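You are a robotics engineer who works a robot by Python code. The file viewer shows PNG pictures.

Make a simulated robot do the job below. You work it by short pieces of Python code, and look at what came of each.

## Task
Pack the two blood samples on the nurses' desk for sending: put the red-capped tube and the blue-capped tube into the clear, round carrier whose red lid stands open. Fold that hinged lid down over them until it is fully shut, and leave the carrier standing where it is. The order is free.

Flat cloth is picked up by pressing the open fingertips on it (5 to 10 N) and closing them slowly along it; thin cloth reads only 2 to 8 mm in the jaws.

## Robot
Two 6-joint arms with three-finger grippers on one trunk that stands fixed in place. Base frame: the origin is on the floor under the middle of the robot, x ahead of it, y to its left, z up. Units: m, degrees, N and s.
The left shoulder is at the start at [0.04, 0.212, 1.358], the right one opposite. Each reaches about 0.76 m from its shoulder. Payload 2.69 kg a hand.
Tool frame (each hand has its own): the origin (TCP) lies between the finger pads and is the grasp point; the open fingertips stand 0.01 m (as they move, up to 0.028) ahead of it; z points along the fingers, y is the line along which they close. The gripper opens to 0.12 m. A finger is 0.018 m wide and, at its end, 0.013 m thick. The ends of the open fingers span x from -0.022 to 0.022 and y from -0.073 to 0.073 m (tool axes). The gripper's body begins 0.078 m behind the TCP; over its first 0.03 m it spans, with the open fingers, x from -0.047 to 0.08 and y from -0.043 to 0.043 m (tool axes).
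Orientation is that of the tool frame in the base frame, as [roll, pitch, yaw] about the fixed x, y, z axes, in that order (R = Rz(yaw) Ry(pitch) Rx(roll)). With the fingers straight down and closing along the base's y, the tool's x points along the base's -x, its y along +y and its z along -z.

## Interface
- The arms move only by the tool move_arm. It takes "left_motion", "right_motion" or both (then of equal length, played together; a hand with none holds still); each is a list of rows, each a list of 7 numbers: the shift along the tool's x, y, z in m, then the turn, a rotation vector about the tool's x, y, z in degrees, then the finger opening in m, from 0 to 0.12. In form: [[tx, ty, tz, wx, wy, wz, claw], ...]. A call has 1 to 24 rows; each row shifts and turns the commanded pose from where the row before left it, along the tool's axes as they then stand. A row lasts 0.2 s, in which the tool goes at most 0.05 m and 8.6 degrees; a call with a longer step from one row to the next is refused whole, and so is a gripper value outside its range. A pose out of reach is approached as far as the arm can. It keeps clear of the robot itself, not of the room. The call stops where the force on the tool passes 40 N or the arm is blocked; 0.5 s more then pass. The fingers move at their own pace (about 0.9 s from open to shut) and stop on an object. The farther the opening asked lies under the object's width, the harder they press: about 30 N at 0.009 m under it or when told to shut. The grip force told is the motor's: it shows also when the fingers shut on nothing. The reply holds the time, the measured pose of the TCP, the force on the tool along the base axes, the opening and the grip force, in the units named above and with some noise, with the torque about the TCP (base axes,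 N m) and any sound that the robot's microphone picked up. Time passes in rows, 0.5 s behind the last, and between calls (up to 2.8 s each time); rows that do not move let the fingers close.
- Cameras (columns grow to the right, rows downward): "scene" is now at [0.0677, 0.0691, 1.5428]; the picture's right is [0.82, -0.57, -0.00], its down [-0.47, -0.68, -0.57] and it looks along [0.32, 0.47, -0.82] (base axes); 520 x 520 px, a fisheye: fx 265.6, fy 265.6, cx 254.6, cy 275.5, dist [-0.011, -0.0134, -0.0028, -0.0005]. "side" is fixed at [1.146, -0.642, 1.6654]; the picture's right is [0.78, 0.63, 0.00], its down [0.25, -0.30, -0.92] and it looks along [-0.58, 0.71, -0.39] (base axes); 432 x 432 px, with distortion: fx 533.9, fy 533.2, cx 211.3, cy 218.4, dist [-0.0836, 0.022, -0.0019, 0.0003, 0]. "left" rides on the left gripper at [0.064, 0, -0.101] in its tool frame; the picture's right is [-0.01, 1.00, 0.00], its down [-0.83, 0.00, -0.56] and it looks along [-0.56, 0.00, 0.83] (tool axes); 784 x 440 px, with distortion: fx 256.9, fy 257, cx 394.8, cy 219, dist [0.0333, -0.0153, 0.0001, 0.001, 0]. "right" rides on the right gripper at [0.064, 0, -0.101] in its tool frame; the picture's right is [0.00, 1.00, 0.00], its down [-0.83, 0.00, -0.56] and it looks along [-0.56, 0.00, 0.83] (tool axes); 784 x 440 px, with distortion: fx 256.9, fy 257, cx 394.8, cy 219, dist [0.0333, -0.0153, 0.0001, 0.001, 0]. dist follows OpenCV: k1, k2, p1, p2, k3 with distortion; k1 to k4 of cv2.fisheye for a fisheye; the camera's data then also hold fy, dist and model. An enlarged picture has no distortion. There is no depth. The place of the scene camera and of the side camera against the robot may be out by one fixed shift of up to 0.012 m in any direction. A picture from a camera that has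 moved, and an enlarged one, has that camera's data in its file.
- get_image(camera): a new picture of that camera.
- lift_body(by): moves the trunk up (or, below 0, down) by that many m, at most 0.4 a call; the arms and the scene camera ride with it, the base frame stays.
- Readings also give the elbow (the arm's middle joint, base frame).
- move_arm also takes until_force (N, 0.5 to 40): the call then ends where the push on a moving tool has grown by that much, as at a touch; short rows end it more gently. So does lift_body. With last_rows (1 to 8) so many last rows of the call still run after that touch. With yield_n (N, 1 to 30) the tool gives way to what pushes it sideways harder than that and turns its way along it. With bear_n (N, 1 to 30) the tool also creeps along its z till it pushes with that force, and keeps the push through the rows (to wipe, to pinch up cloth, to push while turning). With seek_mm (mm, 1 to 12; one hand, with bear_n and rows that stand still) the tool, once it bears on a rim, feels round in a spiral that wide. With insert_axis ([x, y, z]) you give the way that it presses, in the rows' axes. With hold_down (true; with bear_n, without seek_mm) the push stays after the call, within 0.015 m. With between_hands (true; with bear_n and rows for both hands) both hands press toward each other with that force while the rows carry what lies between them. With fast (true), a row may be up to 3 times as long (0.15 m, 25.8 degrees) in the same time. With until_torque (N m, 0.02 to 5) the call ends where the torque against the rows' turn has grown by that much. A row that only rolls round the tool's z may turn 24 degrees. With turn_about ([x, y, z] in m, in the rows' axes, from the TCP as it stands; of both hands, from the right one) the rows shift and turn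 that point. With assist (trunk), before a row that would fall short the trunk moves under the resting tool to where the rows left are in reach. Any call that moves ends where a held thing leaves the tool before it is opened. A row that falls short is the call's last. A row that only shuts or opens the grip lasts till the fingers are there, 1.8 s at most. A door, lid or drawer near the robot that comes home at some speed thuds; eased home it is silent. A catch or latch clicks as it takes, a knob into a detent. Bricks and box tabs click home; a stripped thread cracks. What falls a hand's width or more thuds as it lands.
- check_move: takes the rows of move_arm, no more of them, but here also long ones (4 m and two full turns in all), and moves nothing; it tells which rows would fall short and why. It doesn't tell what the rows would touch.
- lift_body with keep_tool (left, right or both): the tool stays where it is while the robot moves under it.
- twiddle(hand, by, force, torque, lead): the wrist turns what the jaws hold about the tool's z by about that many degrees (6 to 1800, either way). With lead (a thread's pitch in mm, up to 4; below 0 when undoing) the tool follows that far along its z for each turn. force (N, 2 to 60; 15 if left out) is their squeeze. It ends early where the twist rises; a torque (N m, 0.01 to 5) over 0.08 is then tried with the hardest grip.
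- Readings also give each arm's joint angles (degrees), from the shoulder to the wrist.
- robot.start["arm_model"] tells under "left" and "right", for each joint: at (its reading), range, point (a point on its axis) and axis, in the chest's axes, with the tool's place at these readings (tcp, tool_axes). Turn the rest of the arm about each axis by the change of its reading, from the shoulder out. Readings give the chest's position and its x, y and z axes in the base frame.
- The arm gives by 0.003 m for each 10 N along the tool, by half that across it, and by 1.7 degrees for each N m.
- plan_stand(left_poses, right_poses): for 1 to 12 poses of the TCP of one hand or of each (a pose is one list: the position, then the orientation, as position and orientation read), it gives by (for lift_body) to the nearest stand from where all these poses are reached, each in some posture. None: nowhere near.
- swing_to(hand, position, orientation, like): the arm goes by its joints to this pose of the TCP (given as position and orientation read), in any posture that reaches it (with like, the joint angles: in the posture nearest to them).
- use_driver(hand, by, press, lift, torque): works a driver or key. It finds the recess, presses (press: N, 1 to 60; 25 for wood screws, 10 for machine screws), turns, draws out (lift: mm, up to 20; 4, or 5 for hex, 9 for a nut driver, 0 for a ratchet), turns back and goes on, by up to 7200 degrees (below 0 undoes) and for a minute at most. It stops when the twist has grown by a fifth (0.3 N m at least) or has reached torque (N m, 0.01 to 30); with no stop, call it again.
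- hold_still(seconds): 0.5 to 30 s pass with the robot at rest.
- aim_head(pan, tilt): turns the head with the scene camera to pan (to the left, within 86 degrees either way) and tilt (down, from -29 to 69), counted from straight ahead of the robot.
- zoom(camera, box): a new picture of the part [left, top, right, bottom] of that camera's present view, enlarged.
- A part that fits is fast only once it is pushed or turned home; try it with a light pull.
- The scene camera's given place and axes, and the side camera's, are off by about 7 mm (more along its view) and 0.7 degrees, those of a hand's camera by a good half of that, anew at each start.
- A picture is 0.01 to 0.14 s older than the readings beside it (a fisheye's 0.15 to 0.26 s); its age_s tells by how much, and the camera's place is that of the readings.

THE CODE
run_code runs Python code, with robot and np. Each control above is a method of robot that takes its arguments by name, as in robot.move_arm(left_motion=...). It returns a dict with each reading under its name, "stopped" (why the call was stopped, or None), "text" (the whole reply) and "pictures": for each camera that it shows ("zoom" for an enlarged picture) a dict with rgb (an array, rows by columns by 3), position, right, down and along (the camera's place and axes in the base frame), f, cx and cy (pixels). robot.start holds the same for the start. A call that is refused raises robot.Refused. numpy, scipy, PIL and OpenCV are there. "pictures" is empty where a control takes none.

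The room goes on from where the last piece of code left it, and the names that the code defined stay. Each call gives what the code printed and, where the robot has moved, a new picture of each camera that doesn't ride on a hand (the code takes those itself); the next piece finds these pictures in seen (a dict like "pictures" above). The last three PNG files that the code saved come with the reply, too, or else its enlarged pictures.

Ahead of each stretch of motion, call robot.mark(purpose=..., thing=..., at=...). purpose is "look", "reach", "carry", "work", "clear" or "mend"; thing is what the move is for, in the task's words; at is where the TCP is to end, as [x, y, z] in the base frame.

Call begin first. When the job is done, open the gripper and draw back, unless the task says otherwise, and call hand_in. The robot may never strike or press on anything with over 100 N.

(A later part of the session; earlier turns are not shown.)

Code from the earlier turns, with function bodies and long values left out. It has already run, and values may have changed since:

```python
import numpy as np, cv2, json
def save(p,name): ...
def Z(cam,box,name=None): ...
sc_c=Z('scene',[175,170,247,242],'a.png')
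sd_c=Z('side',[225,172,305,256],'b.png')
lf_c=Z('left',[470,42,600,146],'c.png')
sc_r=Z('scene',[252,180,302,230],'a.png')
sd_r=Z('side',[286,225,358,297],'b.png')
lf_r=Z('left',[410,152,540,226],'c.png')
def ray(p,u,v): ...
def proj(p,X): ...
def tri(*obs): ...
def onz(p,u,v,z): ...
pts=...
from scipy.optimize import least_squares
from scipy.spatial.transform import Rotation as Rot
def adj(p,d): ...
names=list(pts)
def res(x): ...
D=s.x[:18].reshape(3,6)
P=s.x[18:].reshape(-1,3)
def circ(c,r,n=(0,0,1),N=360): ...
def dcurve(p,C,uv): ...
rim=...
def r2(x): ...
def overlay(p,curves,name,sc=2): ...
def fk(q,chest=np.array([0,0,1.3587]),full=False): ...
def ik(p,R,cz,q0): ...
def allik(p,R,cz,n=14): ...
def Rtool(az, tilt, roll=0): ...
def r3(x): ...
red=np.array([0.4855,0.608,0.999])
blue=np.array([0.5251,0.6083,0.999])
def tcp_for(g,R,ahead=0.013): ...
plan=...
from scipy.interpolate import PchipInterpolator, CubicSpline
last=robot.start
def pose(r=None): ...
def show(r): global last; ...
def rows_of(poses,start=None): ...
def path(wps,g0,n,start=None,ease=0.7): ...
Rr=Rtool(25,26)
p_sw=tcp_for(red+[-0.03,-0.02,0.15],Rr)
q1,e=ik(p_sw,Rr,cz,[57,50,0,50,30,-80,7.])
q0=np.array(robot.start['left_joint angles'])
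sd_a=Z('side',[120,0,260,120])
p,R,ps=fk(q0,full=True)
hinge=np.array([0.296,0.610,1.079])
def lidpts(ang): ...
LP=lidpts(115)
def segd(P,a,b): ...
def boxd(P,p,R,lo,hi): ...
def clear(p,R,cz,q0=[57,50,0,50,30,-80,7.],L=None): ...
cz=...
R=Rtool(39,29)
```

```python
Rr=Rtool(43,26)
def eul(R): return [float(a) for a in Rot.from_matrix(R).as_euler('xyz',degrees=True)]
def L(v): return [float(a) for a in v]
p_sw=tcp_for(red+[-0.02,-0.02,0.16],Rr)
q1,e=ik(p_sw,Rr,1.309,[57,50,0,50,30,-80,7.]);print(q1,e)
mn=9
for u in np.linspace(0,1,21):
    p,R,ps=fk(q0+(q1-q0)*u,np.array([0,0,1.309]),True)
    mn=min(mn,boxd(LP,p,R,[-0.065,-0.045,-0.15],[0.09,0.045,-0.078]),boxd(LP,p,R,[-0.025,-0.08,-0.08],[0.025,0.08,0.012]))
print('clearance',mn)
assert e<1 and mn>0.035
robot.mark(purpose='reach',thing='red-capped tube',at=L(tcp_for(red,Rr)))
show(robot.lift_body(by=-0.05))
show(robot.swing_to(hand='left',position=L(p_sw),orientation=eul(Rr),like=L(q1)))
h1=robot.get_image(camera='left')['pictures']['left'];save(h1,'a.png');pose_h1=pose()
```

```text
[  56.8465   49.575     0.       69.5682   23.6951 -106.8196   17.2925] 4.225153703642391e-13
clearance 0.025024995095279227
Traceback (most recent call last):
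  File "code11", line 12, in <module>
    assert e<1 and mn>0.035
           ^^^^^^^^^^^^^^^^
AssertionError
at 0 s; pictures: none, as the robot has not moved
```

```python
p_sw=tcp_for(red+[-0.015,-0.02,0.19],Rr)
q1,e=ik(p_sw,Rr,1.309,[57,50,0,50,30,-80,7.]);print(q1,e)
mn=9
for u in np.linspace(0,1,21):
    p,R,ps=fk(q0+(q1-q0)*u,np.array([0,0,1.309]),True)
    mn=min(mn,boxd(LP,p,R,[-0.065,-0.045,-0.15],[0.09,0.045,-0.078]),boxd(LP,p,R,[-0.025,-0.08,-0.08],[0.025,0.08,0.012]))
print('clearance',mn)
assert e<1 and mn>0.035
robot.mark(purpose='reach',thing='red-capped tube',at=L(tcp_for(red,Rr)))
show(robot.lift_body(by=-0.05))
show(robot.swing_to(hand='left',position=L(p_sw),orientation=eul(Rr),like=L(q1)))
h1=robot.get_image(camera='left')['pictures']['left'];save(h1,'a.png');pose_h1=pose()
```

```text
[  64.5619   47.3024    0.       65.6383   18.164  -109.5317   13.3466] 1.5010844229887006e-13
clearance 0.04691052441949531
stopped None; time 1.2; left_position [0.3011, 0.4325, 1.337]; left_orientation [-179.9, 0.0, -180.0]; left_wrist_force [-0.1, 0.0, -0.3]; left_wrist_torque [0.04, 0.01, 0.01]; left_finger_gap 0.1201; left_gripper_force 0.0; left_joint angles [1.2, 137.7, 0.0, 88.1, 137.8, -92.6, -1.3]; chest position [-0.0006, -0.0004, 1.3075]; 
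stopped None; time 3.9; left_position [0.4662, 0.5853, 1.2009]; left_orientation [179.9, 25.7, -137.1]; left_wrist_force [-0.1, 0.1, 0.0]; left_wrist_torque [0.04, -0.01, -0.01]; left_finger_gap 0.1201; left_gripper_force 0.1; left_joint angles [64.9, 47.2, 0.0, 65.1, 17.9, -109.6, 13.0]; chest position [-0.0006, 0.0008, 1.3086];
at 4 s; pictures: scene, side, a.png
```

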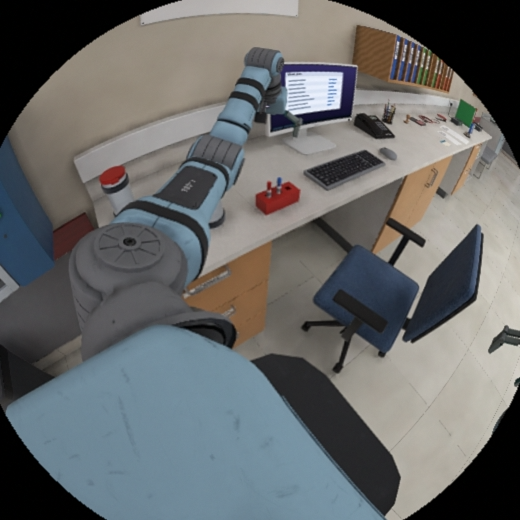

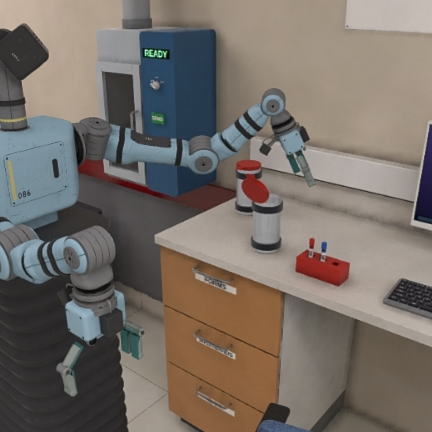

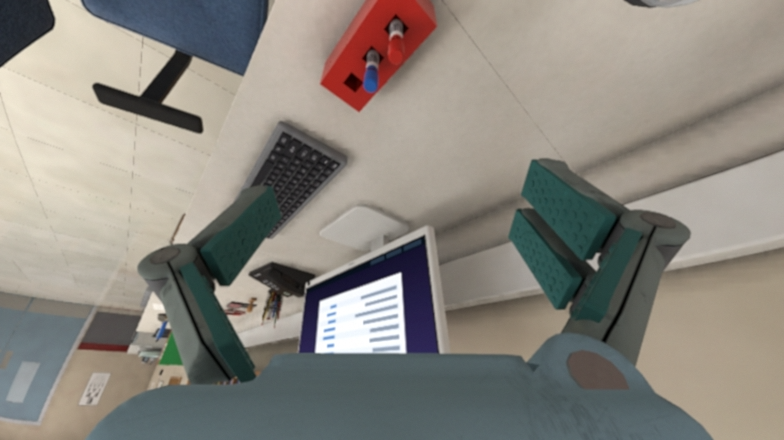

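```python
lf_r2=Z('left',[290,0,490,116],'a.png');pose_r2=pose()
print(proj(lf_r2,P[:2]))
pp=path([(tcp_for(red+[-0.003,-0.003,0.055],Rr),Rr,0.036)],0.12,6)
rows=rows_of(pp);print(robot.check_move(left_motion=rows)['text'])
show(robot.move_arm(left_motion=rows))
h2=robot.get_image(camera='left')['pictures']['left'];save(h2,'b.png');pose_r3=pose()
lf_r3=Z('left',[220,20,570,216],'c.png')
print(proj(lf_r3,P[:2]))
```

```text
[[418.3789 212.9118]
 [317.8272 328.2039]]
every row is in reach
stopped None; time 5.5; left_position [0.4782, 0.6018, 1.0644]; left_orientation [179.9, 26.3, -137.1]; left_wrist_force [0.3, -0.6, 0.0]; left_wrist_torque [0.01, 0.01, -0.02]; left_finger_gap 0.0356; left_gripper_force 0.1; left_joint angles [46.2, 47.3, 0.0, 59.8, 24.9, -87.8, 17.7]; chest position [-0.0006, 0.0008, 1.3086]; 
   > left joints allow a turn about the tool's z of: [190.0, -150.0]
[[383.1699 276.9362]
 [299.7067 347.341 ]]
at 5 s; pictures: scene, side, a.png, b.png, c.png
```

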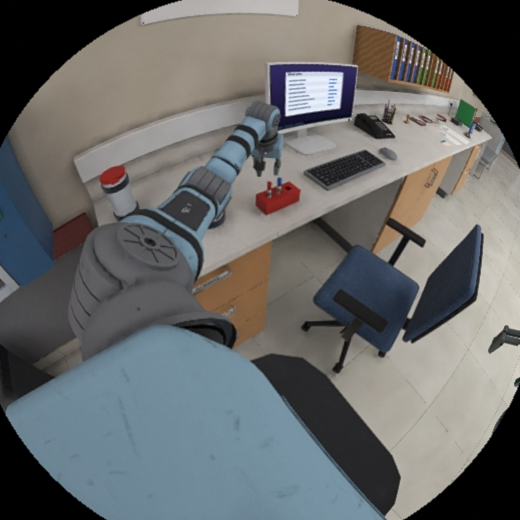

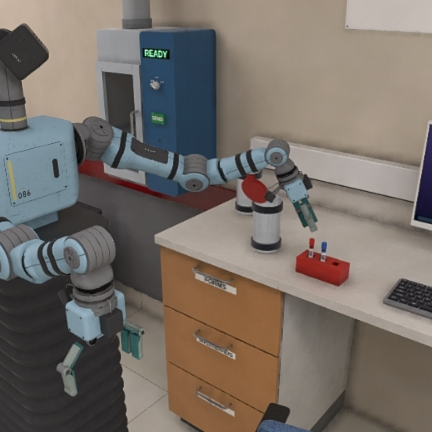

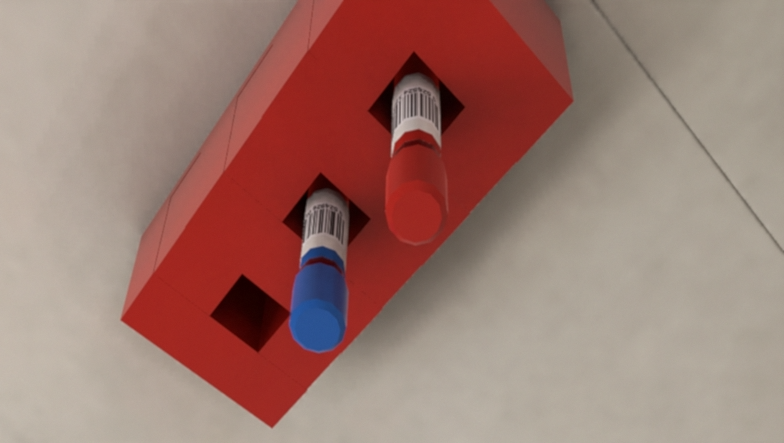

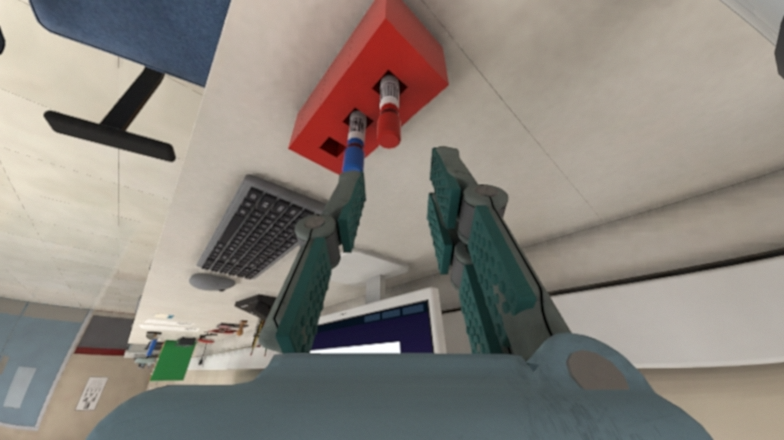

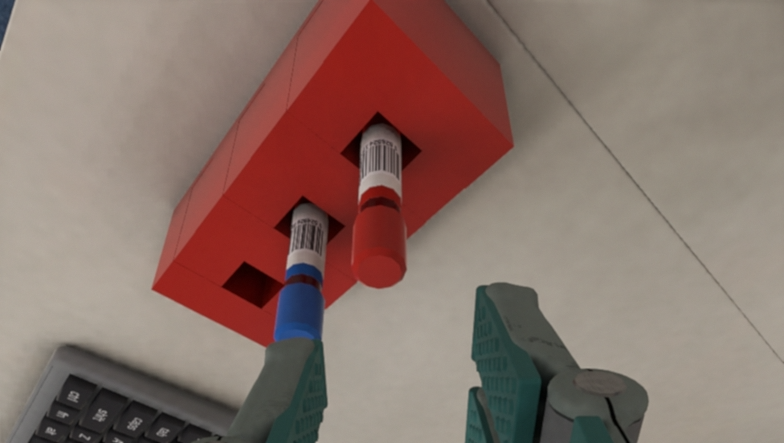

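```python
sd_f=Z('side',[275,190,347,262],'a.png')
lf_f=Z('left',[300,130,520,290],'b.png')
sc_f=Z('scene',[240,140,300,210],'c.png')
R_start=pose(robot.start)[1]
views={'sc_r':(sc_r,0,None),'sd_r':(sd_r,1,None),'lf_r':(lf_r,2,R_start),'sc_c':(sc_c,0,None),'sd_c':(sd_c,1,None),'lf_c':(lf_c,2,R_start),
'lf_r2':(lf_r2,2,pose_r2[1]),'lf_r3':(lf_r3,2,pose_r3[1])}
obs=[]
for k in names:
    vs=['sc_c','sd_c','lf_c'] if k=='tabtop' else ['sc_r','sd_r','lf_r']
    for vn,(p,u,v) in zip(vs,pts[k]): obs.append((k,vn,u,v))
obs+=[('redtop','lf_r2',416,215),('bluetop','lf_r2',317,326),('rack_top_-x+y','lf_r2',574,100),('rack_top_+x+y','lf_r2',272,427),('rack_top_+x-y','lf_r2',121,320),
('redtop','lf_r3',379,271),('rack_top_-x+y','lf_r3',514,146),('rack_top_+x-y','lf_r3',152,289),('rack_top_-x-y','lf_r3',371,-2),
('h1a','lf_r',366,150),('h1a','lf_r2',414,51),('h1a','lf_r3',379,110),('h1b','lf_r',415,150),('h1b','lf_r2',466,106),('h1b','lf_r3',422,151),
('h1c','lf_r',357,195),('h1c','lf_r2',368,110),('h1c','lf_r3',340,153),('h3a','lf_r',335,332),('h3a','lf_r2',242,274),('h3a','lf_r3',245,261)]
def cal(p,D,j,R=None):
    d=D[j] if R is None else np.r_[R@D[j][:3],R@D[j][3:]]
    return adj(p,d)
def BA(extra=None):
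    ks=sorted({o[0] for o in obs})
    def res(x):
        D=x[:18].reshape(3,6);P=dict(zip(ks,x[18:].reshape(-1,3)));r=[]
        C={n:cal(v[0],D,v[1],v[2]) for n,v in views.items()}
        for k,vn,u,v in obs:
            dist=np.linalg.norm(P[k]-C[vn]['position'])
            r+=list((proj(C[vn],P[k])[0]-[u,v])/np.hypot(1.2,0.0004*C[vn]['f']/dist))
        for j,(s,a) in enumerate([(0.008,0.5),(0.008,0.5),(0.003,0.3)]):
            r+=list(D[j,:3]/s)+list(D[j,3:]/np.radians(a))
        if extra: r+=list(extra(D))
        return np.array(r)
    x0=np.concatenate([np.zeros(18)]+[tri(*[(views[o[1]][0],o[2],o[3]) for o in obs if o[0]==k])[0] for k in ks])
    s=least_squares(res,x0);print('cost',s.cost,len(s.fun))
    return s.x[:18].reshape(3,6),dict(zip(ks,s.x[18:].reshape(-1,3)))
D,PP=BA();print(D[:,:3],np.degrees(D[:,3:]))
for k in PP:print(k,PP[k])
```

```text
cost 10.752337211045598 114
[[-0.002   0.0007 -0.0104]
 [-0.0022 -0.0043 -0.0017]
 [-0.0014  0.0028 -0.0026]] [[-0.0741 -0.1567  0.6467]
 [-0.0744  0.2045  0.2268]
 [ 0.3655  0.1981  0.2161]]
bluetop [0.5259 0.6093 1.0075]
h1a [0.478  0.6011 0.9505]
h1b [0.477  0.6191 0.9535]
h1c [0.4963 0.6004 0.9519]
h3a [0.5574 0.6005 0.9524]
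rack_bot_+x-y [0.5971 0.5799 0.9028]
rack_bot_-x-y [0.4566 0.5801 0.9021]
rack_top_+x+y [0.5964 0.6401 0.9526]
rack_top_+x-y [0.5961 0.5795 0.953 ]
rack_top_-x+y [0.4563 0.6402 0.9525]
rack_top_-x-y [0.4562 0.5794 0.9527]
redtop [0.4865 0.6094 1.0073]
tabtop [0.2956 0.5628 1.1755]
at 5 s; pictures: a.png, b.png, c.png
```

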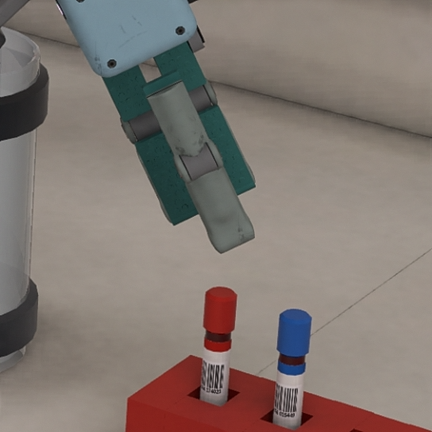

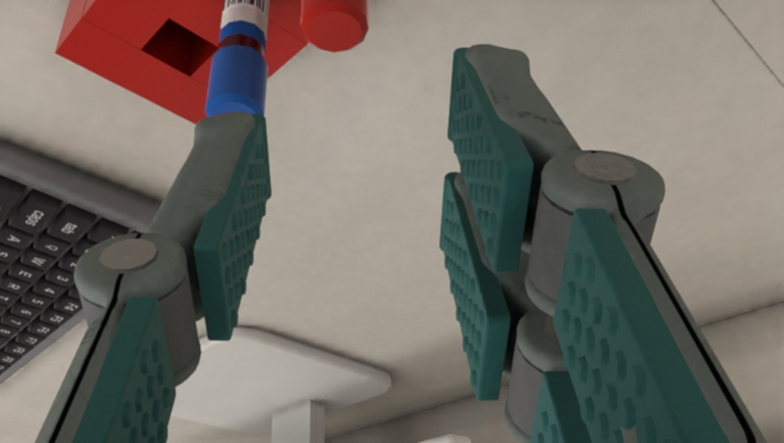

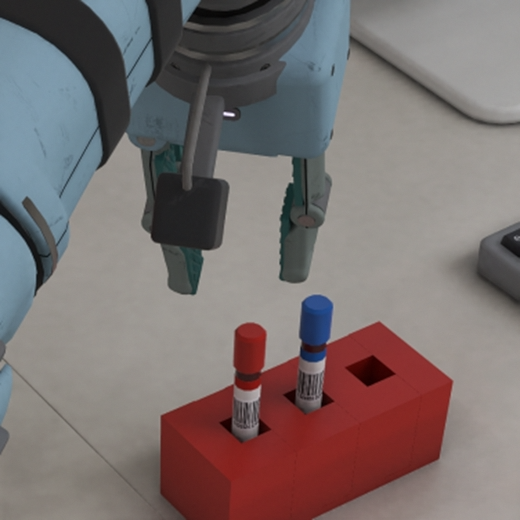

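```python
p,R=pose();cf=cal(lf_f,D,2,R)
def intool(c,u,v,axis,val,ps=None):
    p,R=ps or pose();o,d=ray(c,u,v);o=R.T@(o-p);d=R.T@d;return o+d*(val-o[axis])/d[axis]
for nm,u,v,x in [('2 tip inner',454,50,.022),('2 tip outer',526,53,.022),('2 knuckle c',605,166,.022),('2 kn outer',665,187,.022),('2 pad top in',502,160,.022),('2a tip far',448,140,.004),('2b tip near',445,176,-.004),('2b tip far',440,248,-.022),
                 ('1 tip inner',265,118,.009),('1 tip outer',196,122,.009),('1 kn c',128,254,.009),('1 kn outer',74,272,.009)]:
    print(nm,intool(cf,u,v,0,x),intool(cf,u,v,1,0.0178 if nm[0]=='2' else -0.0178))
cs=cal(sd_f,D,1)
for nm,u,v,y in [('2a tip',173,225,.018),('2b tip',256,186,.018),('1 tip a',219,254,-.03),('1 tip b',256,237,-.03),('kn',199,160,-.035),('kn2a',126,130,.028),('kn2b',213,93,.028),('body',101,75,-.043),('body',197,33,-.043)]:
    print(nm,intool(cs,u,v,1,y))
# cap size
o=cs['position'];dd=(PP['redtop']-o)@cs['along'];print('px mm',dd/cs['f']*1000)
for z in (1.0073,0.99,0.985,0.98): print(z,proj(cs,[0.4865,0.6094,z]))
```

```text
2 tip inner [0.022  0.0224 0.021 ] [ 0.033   0.0178 -0.0122]
2 tip outer [0.022  0.035  0.0191] [ 0.0459  0.0178 -0.0521]
2 knuckle c [ 0.022   0.0363 -0.0248] [ 0.0466  0.0178 -0.0725]
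2 kn outer [ 0.022   0.0419 -0.0303] [ 0.0493  0.0178 -0.0795]
2 pad top in [ 0.022   0.0236 -0.0229] [ 0.0348  0.0178 -0.0483]
2a tip far [0.004  0.0226 0.0214] [ 0.0201  0.0178 -0.0128]
2b tip near [-0.004   0.0226  0.0216] [ 0.0141  0.0178 -0.0124]
2b tip far [-0.022   0.0227  0.0224] [ 0.0015  0.0178 -0.0128]
1 tip inner [ 0.009  -0.0128  0.021 ] [-0.007  -0.0178  0.0579]
1 tip outer [ 0.009  -0.0257  0.0193] [ 0.0233 -0.0178 -0.0133]
1 kn c [ 0.009  -0.0268 -0.0251] [ 0.0248 -0.0178 -0.0484]
1 kn outer [ 0.009  -0.0329 -0.0293] [ 0.0311 -0.0178 -0.0603]
2a tip [0.0218 0.018  0.021 ]
2b tip [-0.022  0.018  0.021]
1 tip a [ 0.0095 -0.03    0.0202]
1 tip b [-0.0094 -0.03    0.0204]
kn [-0.0002 -0.035  -0.0314]
kn2a [ 0.0225  0.028  -0.0311]
kn2b [-0.0224  0.028  -0.029 ]
body [ 0.024  -0.043  -0.0955]
body [-0.0229 -0.043  -0.0937]
px mm 0.4835300118656924
1.0073 [[221.2993 293.1665]]
0.99 [[218.7865 325.3994]]
0.985 [[218.0643 334.6626]]
0.98 [[217.344  343.9022]]
at 5 s; pictures: none, as the robot has not moved
```

```python
GOFF=np.array([0,0.0047,0.010])
def tcp_g(g,R): return np.array(g)-R@GOFF
red=np.array([0.4865,0.6094,0.9975]);blue=np.array([0.5259,0.6093,0.9975])
robot.mark(purpose='reach',thing='red-capped tube',at=L(tcp_g(red,Rr)))
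pp=path([(tcp_g(red+[-0.0005,-0.0005,0.025],Rr),Rr,0.031),(tcp_g(red,Rr),Rr,0.031)],0.036,5)
show(robot.move_arm(left_motion=rows_of(pp)))
a=Z('side',[275,205,347,277],'a.png');b=Z('left',[300,110,520,270],'b.png');c=Z('scene',[240,150,300,220],'c.png')
```

```text
stopped None; time 6.8; left_position [0.4883, 0.6012, 1.0059]; left_orientation [-179.9, 26.0, -136.9]; left_wrist_force [-0.4, -0.1, 0.7]; left_wrist_torque [0.0, -0.01, -0.02]; left_finger_gap 0.0315; left_gripper_force 0.1; left_joint angles [45.1, 43.6, 0.0, 49.5, 23.0, -76.8, 15.9]; chest position [-0.0006, 0.0007, 1.3086]; 
   > left joints allow a turn about the tool's z of: [180.0, -150.0]
at 7 s; pictures: scene, side, a.png, b.png, c.png
```

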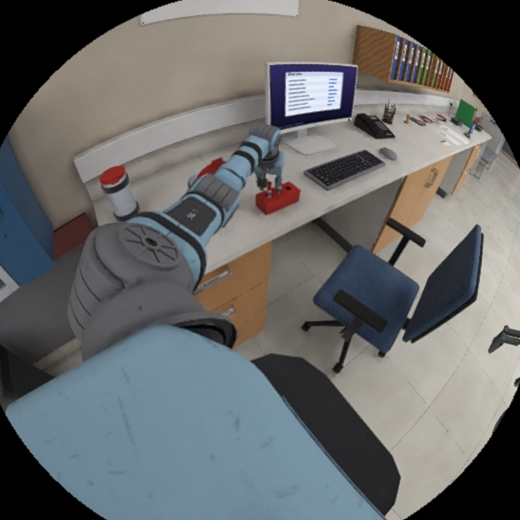

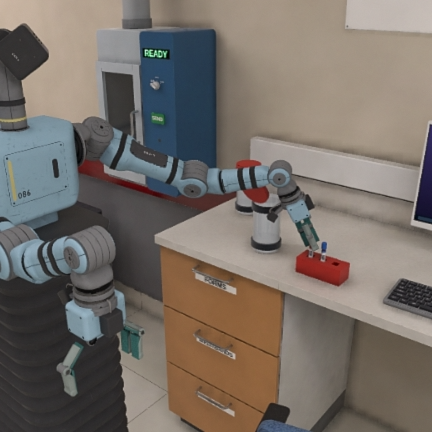

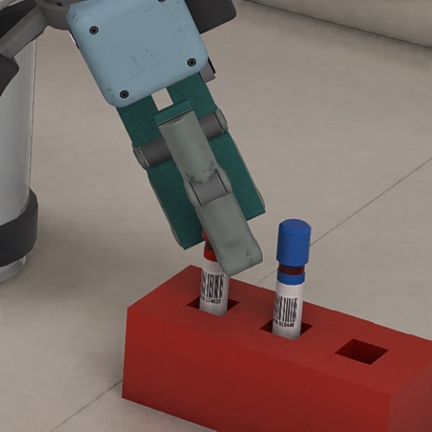

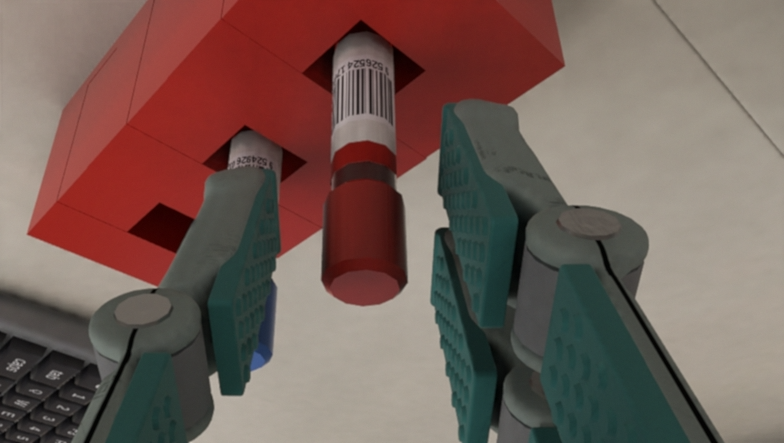

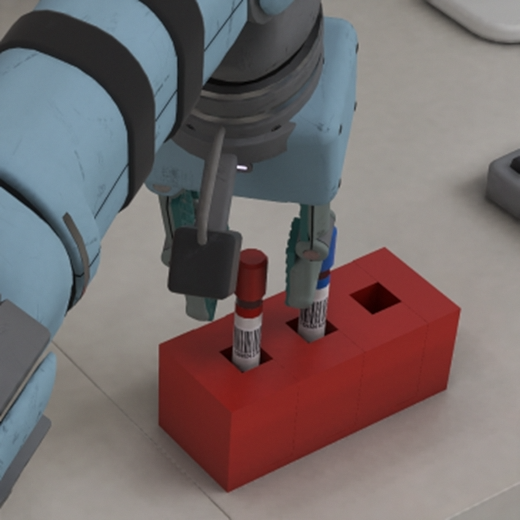

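```python
show(robot.move_arm(left_motion=[[0,0,0,0,0,0,0.009]]))
a=Z('side',[275,205,347,277],'a.png');b=Z('left',[300,110,520,270],'b.png')
def sim(pp,cz=1.3086,L_=None):
    q=np.array(last['left_joint angles'])
    for p,R,g in pp:
        o=clear(p,R,cz,q,L_);q=o[0];print(p,*o)
wp=[(red+[0,0,0.03],43,26),(red+[0,0,0.065],43,26),([0.465,0.618,1.14],36,23),([0.40,0.645,1.185],22,18),([0.325,0.658,1.19],12,15)]
pp=path([(tcp_g(g,Rtool(az,t)),Rtool(az,t),0.009) for g,az,t in wp],0.009,14)
sim(pp)
print(robot.check_move(left_motion=rows_of(pp))['text'])
```

```text
stopped None; time 7.9; left_position [0.4866, 0.6017, 1.0084]; left_orientation [-179.9, 26.0, -136.9]; left_wrist_force [0.1, -0.2, 0.9]; left_wrist_torque [0.0, 0.04, 0.01]; left_finger_gap 0.0154; left_gripper_force 16.6; left_joint angles [45.3, 43.7, 0.0, 49.3, 22.9, -76.8, 15.7]; chest position [-0.0007, 0.0006, 1.3086]; 
   > left joints allow a turn about the tool's z of: [180.0, -150.0]
[0.4866 0.6023 1.0176] [ 46.  44.   0.  50.  23. -79.  16.] 0.0 fore 0.07 neck 0.103 body 0.037
[0.4865 0.6029 1.0321] [ 47.  45.   0.  52.  23. -81.  16.] 0.0 fore 0.073 neck 0.107 body 0.036
[0.4865 0.603  1.0514] [ 49.  45.   0.  53.  23. -84.  16.] 0.0 fore 0.079 neck 0.113 body 0.036
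[0.4864 0.603  1.0748] [ 51.  46.   0.  55.  22. -88.  15.] 0.0 fore 0.088 neck 0.123 body 0.035
[0.4825 0.6046 1.1025] [ 55.  47.   0.  55.  22. -92.  12.] 0.0 fore 0.098 neck 0.134 body 0.031
[0.4732 0.6084 1.1315] [ 59.  49.   0.  55.  23. -97.   7.] 0.0 fore 0.107 neck 0.143 body 0.031
[0.4607 0.6136 1.1551] [  63.   50.    0.   53.   24. -100.    1.] 0.0 fore 0.115 neck 0.15 body 0.04
[0.4396 0.6237 1.1758] [  67.   53.    0.   51.   25. -104.   -7.] 0.0 fore 0.125 neck 0.158 body 0.048
[0.4137 0.6347 1.1905] [  70.   56.    0.   49.   26. -108.  -15.] 0.0 fore 0.135 neck 0.165 body 0.058
[0.3897 0.6418 1.1957] [  70.   60.    0.   49.   29. -110.  -21.] 0.0 fore 0.141 neck 0.167 body 0.065
[0.3677 0.6465 1.1979] [  68.   63.    0.   51.   34. -113.  -24.] 0.0 fore 0.147 neck 0.169 body 0.069
[0.3484 0.6498 1.1991] [  64.   67.    0.   53.   39. -114.  -26.] 0.0 fore 0.156 neck 0.172 body 0.077
[0.3333 0.6518 1.1996] [  61.   70.    0.   54.   44. -114.  -26.] 0.0 fore 0.165 neck 0.174 body 0.084
[0.3234 0.6529 1.1997] [  58.   72.    0.   56.   48. -114.  -26.] 0.0 fore 0.173 neck 0.175 body 0.089
every row is in reach
at 8 s; pictures: scene, side, a.png, b.png
```

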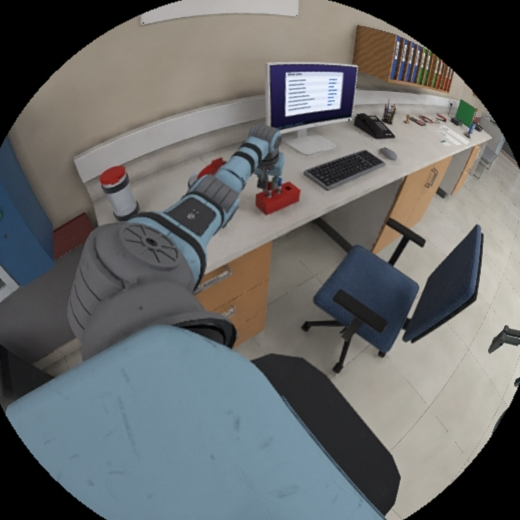

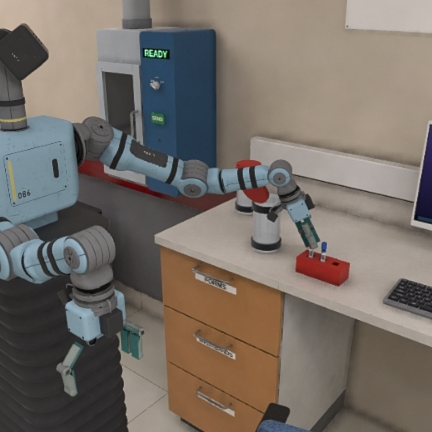

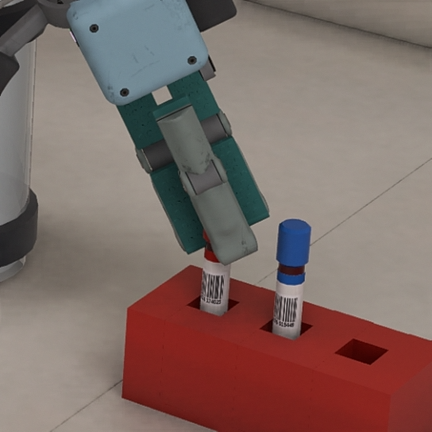

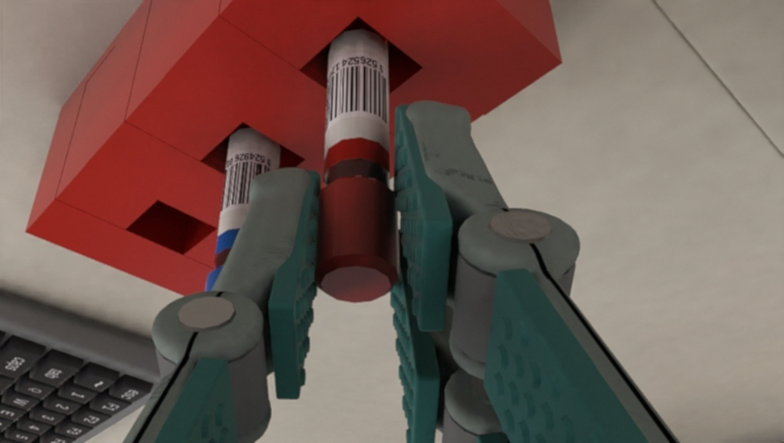

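```python
robot.mark(purpose='carry',thing='red-capped tube',at=[0.298,0.654,1.03])
show(robot.move_arm(left_motion=rows_of(pp)))
sd_o=Z('side',[215,130,325,260],'a.png');h3=robot.get_image(camera='left')['pictures']['left'];save(h3,'b.png');lf_o=Z('left',[250,10,550,180],'c.png');pose_o=pose()
```

```text
stopped None; time 11.3; left_position [0.3259, 0.6539, 1.1988]; left_orientation [-179.8, 15.1, -167.6]; left_wrist_force [-0.1, 0.3, -0.3]; left_wrist_torque [0.0, -0.01, 0.01]; left_finger_gap 0.0154; left_gripper_force 17.0; left_joint angles [57.4, 72.3, 0.0, 55.6, 48.5, -113.8, -25.7]; chest position [-0.0006, 0.0008, 1.3086]; 
   > left joints allow a turn about the tool's z of: [140.0, -200.0]
at 11 s; pictures: scene, side, a.png, b.png, c.png
```

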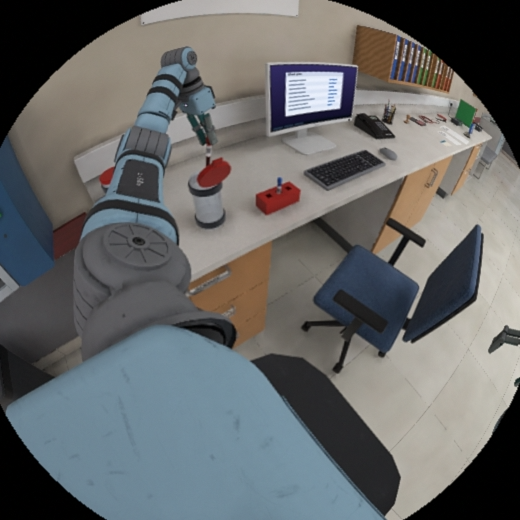

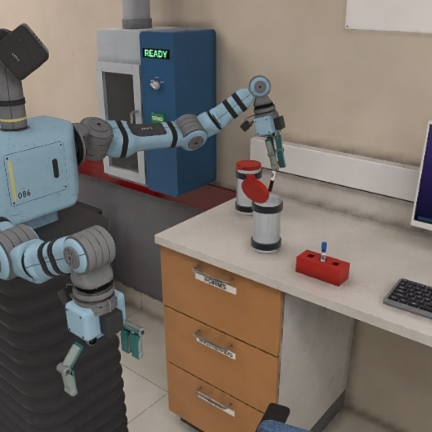

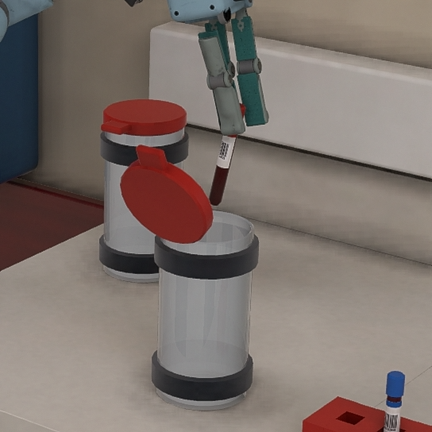

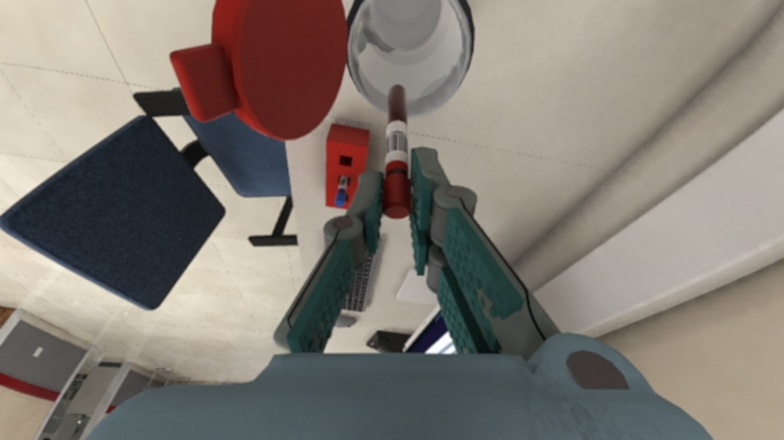

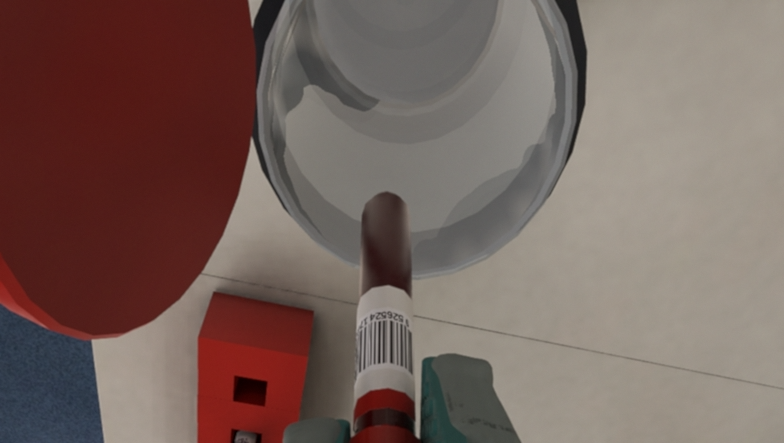

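```python
co=cal(lf_o,D,2,pose_o[1]);cso=cal(sd_o,D,1)
A=[cal(sc_c,D,0),cal(sd_c,D,1),cal(lf_c,D,2,R_start),co]
rimo=np.array([(256,110),(260,150),(280,200),(312,243),(345,264),(425,277),(465,267),(505,242),(540,203),(566,152),(577,100),(574,50),(262,60)])
rim2=[rim[0][:4],rim[1][:4],rim[2][2:9],rimo]
def r2(x): return np.concatenate([dcurve(A[j],circ(x[:3],x[3]),rim2[j]) for j in range(4)])
s2=least_squares(r2,[0.296,0.657,1.075,0.043]);print('rim',s2.x,s2.fun)
c=s2.x
tb,err=tri((co,386,198),(cso,216,205));print(tb,err,pose_o[1].T@(tb-pose_o[0]))
print('side: tube end',intool(cso,216,205,1,0.0),'cap',intool(cso,241,108,1,0))
overlay(co,[circ(c[:3],c[3]),circ(c[:3],c[3]-0.003),circ([c[0],c[1],0.908],c[3]-0.003),circ([c[0],c[1],0.94],c[3]-0.003)],'a.png')
overlay(A[1],[circ(c[:3],c[3]),circ([c[0],c[1],0.902],c[3]),circ([c[0],c[1],0.908],c[3]-0.003)],'b.png')
sc_o=Z('scene',[165,105,255,235],'c.png')
```

```text
rim [0.2979 0.6605 1.0723 0.0435] [3.6007 1.5262 1.5065 1.4141 0.4159 0.0874 2.5458 2.0645 2.8385 2.0756
 1.6101 1.1044 0.2777 2.0541 0.105  0.9122 0.7507 0.8498 3.299  2.1401
 0.6391 0.9123 0.0601 0.5968 0.4407 1.7158 1.8389 2.9054]
[0.3078 0.6548 1.0985] [0.0, 0.0] [0.043  0.0051 0.0923]
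side: tube end [0.0407 0.     0.0909] cap [-0.0034 -0.      0.0036]
at 11 s; pictures: a.png, b.png, c.png
```

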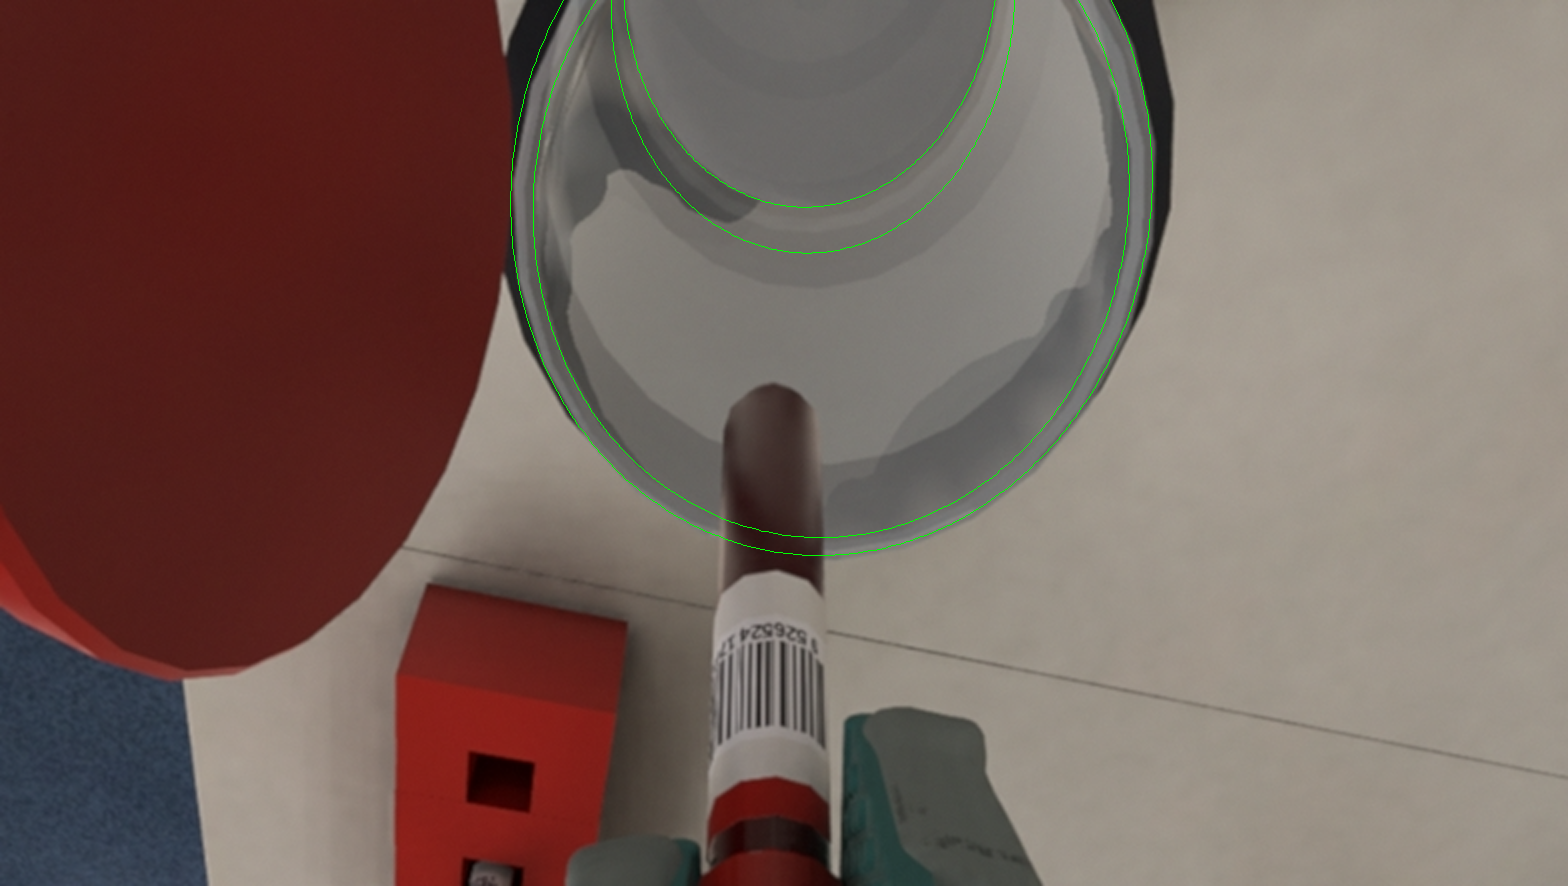

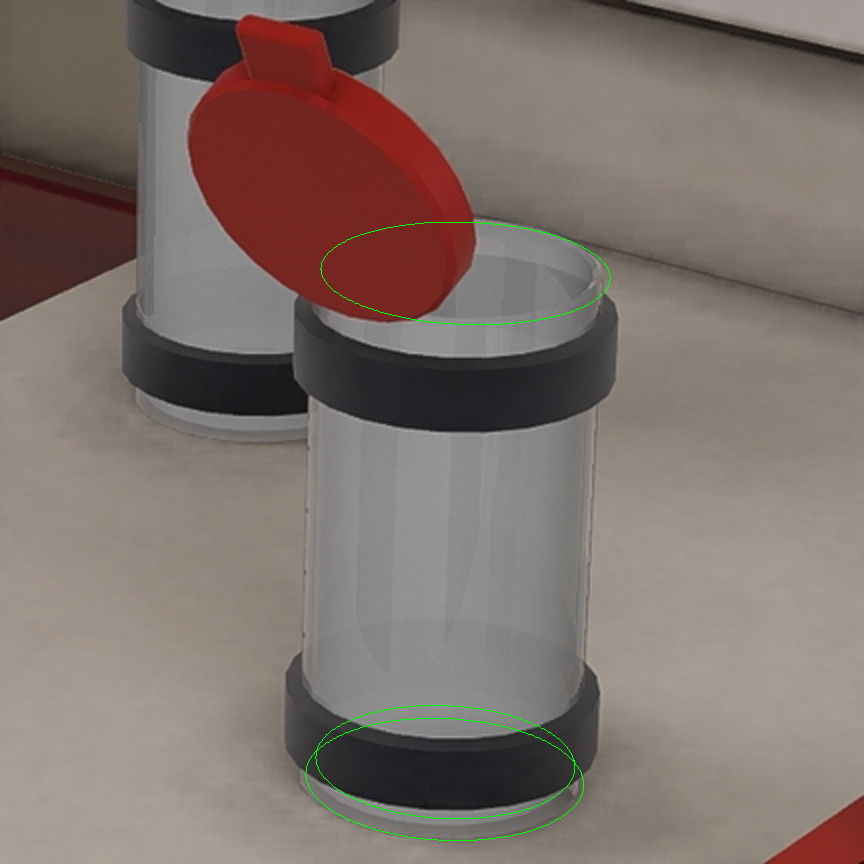

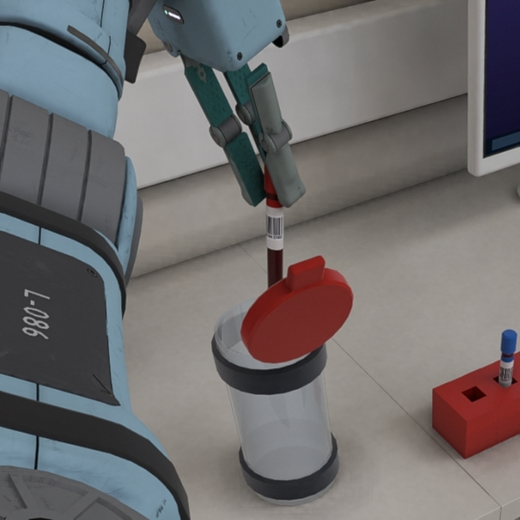

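```python
from scipy.optimize import minimize
car=np.array([0.2975,0.660,1.072]);hinge=np.array([0.297,0.6125,1.077]);LP=lidpts(115)
def fpts(g):
    o=[]
    for s,w in((1,0.0225),(-1,0.0095)):
        prof=[(0.022,g/2+0.013),(0,g/2+0.013),(-0.02,g/2+0.016),(-0.025,g/2+0.0195),(-0.03,g/2+0.0205),(-0.035,g/2+0.0195)]
        prof+=[(z,g/2+0.011+(0.031-g/2-0.011)*(-0.03-z)/0.055+0.007) for z in np.arange(-0.04,-0.081,-0.004)]
        for z,y in prof:
            o+=[(x,0.0047+s*y,z) for x in(-w,w)]
    return np.array(o)
def margin(G,R,g,tend):
    p=tcp_g(G,R);Q=p+fpts(g)@R.T;Q=Q[Q[:,2]<car[2]+0.003]
    m=0.04-np.linalg.norm(Q[:,:2]-car[:2],axis=1).max() if len(Q) else 0.04
    e=p+R@tend;return m,0.04-0.006-np.linalg.norm(e[:2]-car[:2]),e[2]
tend=np.array([0.041,0.005,0.088])
for t in (8,10,12):
  for zg in (1.06,1.04,1.025,1.01):
    R=Rtool(3,t)
    f=lambda x:-min(margin([x[0]/1000+car[0],x[1]/1000+car[1],zg],R,0.020,tend)[:2])
    s=minimize(f,[3,-3],method='Nelder-Mead');G=np.r_[car[:2]+s.x/1000,zg]
    print(t,zg,s.x.round(1),np.array(margin(G,R,0.020,tend)),*clear(tcp_g(G,R),R,1.3086))
```

```text
8 1.06 [ 4.1 -5.8] [0.0074 0.0074 0.9771] [ 17.  79.   0.  58.  76. -91. -29.] 0.0 fore 0.129 neck 0.085 body 0.014
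8 1.04 [ 4.7 -3.3] [0.0055 0.0085 0.9571] [ 17.  76.   0.  56.  74. -90. -30.] 0.0 fore 0.115 neck 0.078 body 0.007
8 1.025 [ 5.8 -3.3] [0.0047 0.0096 0.9421] [ 17.  75.   0.  54.  72. -88. -31.] 0.0 fore 0.104 neck 0.074 body 0.002
8 1.01 [ 8.2 -2.9] [0.0024 0.0121 0.9271] [ 18.  72.   0.  52.  69. -87. -33.] 0.0 fore 0.092 neck 0.072 body 0.0
10 1.06 [ 2.2 -5.4] [0.0085 0.0085 0.9761] [ -3.  88.   0.  60.  95. -78. -28.] 0.0 fore 0.137 neck 0.085 body 0.014
10 1.04 [ 5.  -3.4] [0.0051 0.0117 0.9561] [  8.  81.   0.  58.  83. -83. -29.] 0.0 fore 0.12 neck 0.077 body 0.007
10 1.025 [ 6.9 -4. ] [0.0039 0.0135 0.9411] [ 10.  78.   0.  57.  80. -83. -30.] 0.0 fore 0.108 neck 0.072 body 0.001
10 1.01 [ 8.9 -3.1] [0.0017 0.0156 0.9261] [ 12.  75.   0.  55.  76. -83. -31.] 0.0 fore 0.097 neck 0.07 body 0.0
12 1.06 [ 0.2 -5. ] [0.0096 0.0096 0.9752] [ -6.  90.   0.  59.  99. -76. -30.] 4.7 fore 0.14 neck 0.085 body 0.014
12 1.04 [ 6.2 -4.2] [0.0044 0.0156 0.9552] [ -9.  89.   0.  60.  99. -71. -29.] 0.0 fore 0.122 neck 0.076 body 0.005
12 1.025 [ 7.5 -4.3] [0.0033 0.0168 0.9402] [ -0.  82.   0.  59.  89. -75. -29.] 0.0 fore 0.111 neck 0.071 body 0.0
12 1.01 [10.3 -3.9] [0.0007 0.0196 0.9252] [  6.  78.   0.  57.  83. -78. -30.] 0.0 fore 0.1 neck 0.068 body 0.0
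at 11 s; pictures: none, as the robot has not moved
```

```python
wp=[([0.316,0.658,1.145],6,11),([0.307,0.657,1.10],2,8),([0.303,0.6567,1.066],0,7)]
pp=path([(tcp_g(g,Rtool(az,t)),Rtool(az,t),0.009) for g,az,t in wp],0.009,9)
sim(pp)
for p,R,g in pp: print(np.array(margin(p+R@GOFF,R,0.016,tend)))
ck=robot.check_move(left_motion=rows_of(pp))['text'];print(ck)
assert ck.startswith('every')
show(robot.move_arm(left_motion=rows_of(pp)))
sd_i=Z('side',[215,145,325,260],'a.png');lf_i=Z('left',[170,50,620,305]);pose_i=pose();sc_i=Z('scene',[165,125,255,235],'c.png')
ci=cal(lf_i,D,2,pose_i[1]);overlay(ci,[circ(car,0.0435),circ(car,0.0405)],'b.png')
```

```text
[0.324  0.6538 1.1922] [  57.   72.    0.   55.   48. -114.  -28.] 0.0 fore 0.172 neck 0.171 body 0.085
[0.3209 0.6536 1.1808] [  54.   73.    0.   54.   50. -112.  -29.] 0.0 fore 0.171 neck 0.162 body 0.077
[0.3171 0.6533 1.1655] [  50.   73.    0.   54.   53. -111.  -30.] 0.0 fore 0.167 neck 0.15 body 0.067
[0.313  0.653  1.1474] [  44.   74.    0.   54.   57. -108.  -31.] 0.0 fore 0.162 neck 0.136 body 0.056
[0.309  0.6526 1.1284] [  39.   75.    0.   55.   60. -106.  -32.] 0.0 fore 0.155 neck 0.123 body 0.045
[0.3058 0.6523 1.1102] [  34.   75.    0.   55.   63. -103.  -33.] 0.0 fore 0.147 neck 0.11 body 0.038
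[0.3037 0.6521 1.0945] [  30.   76.    0.   55.   65. -100.  -34.] 0.0 fore 0.139 neck 0.101 body 0.029
[0.3024 0.652  1.0827] [ 27.  75.   0.  54.  67. -98. -34.] 0.0 fore 0.132 neck 0.095 body 0.024
[0.3018 0.652  1.0759] [ 26.  75.   0.  54.  67. -97. -35.] 0.0 fore 0.128 neck 0.092 body 0.021
[0.04   0.0244 1.0968]
[0.04   0.0282 1.0858]
[0.04   0.0286 1.0709]
[0.04   0.0238 1.0535]
[0.04   0.018  1.0351]
[0.04   0.0135 1.0173]
[0.0096 0.0106 1.0019]
[0.0052 0.0089 0.9903]
[0.0058 0.0081 0.9836]
every row is in reach
stopped None; time 13.5; left_position [0.2986, 0.6507, 1.0752]; left_orientation [180.0, 7.0, 179.8]; left_wrist_force [-0.1, -0.2, 0.7]; left_wrist_torque [-0.02, -0.05, -0.03]; left_finger_gap 0.0154; left_gripper_force 16.5; left_joint angles [22.4, 76.8, 0.0, 55.8, 70.6, -95.5, -33.6]; chest position [-0.0007, 0.0009, 1.3086]; 
   > left joints allow a turn about the tool's z of: [140.0, -200.0]
at 13 s; pictures: scene, side, a.png, c.png, b.png
```

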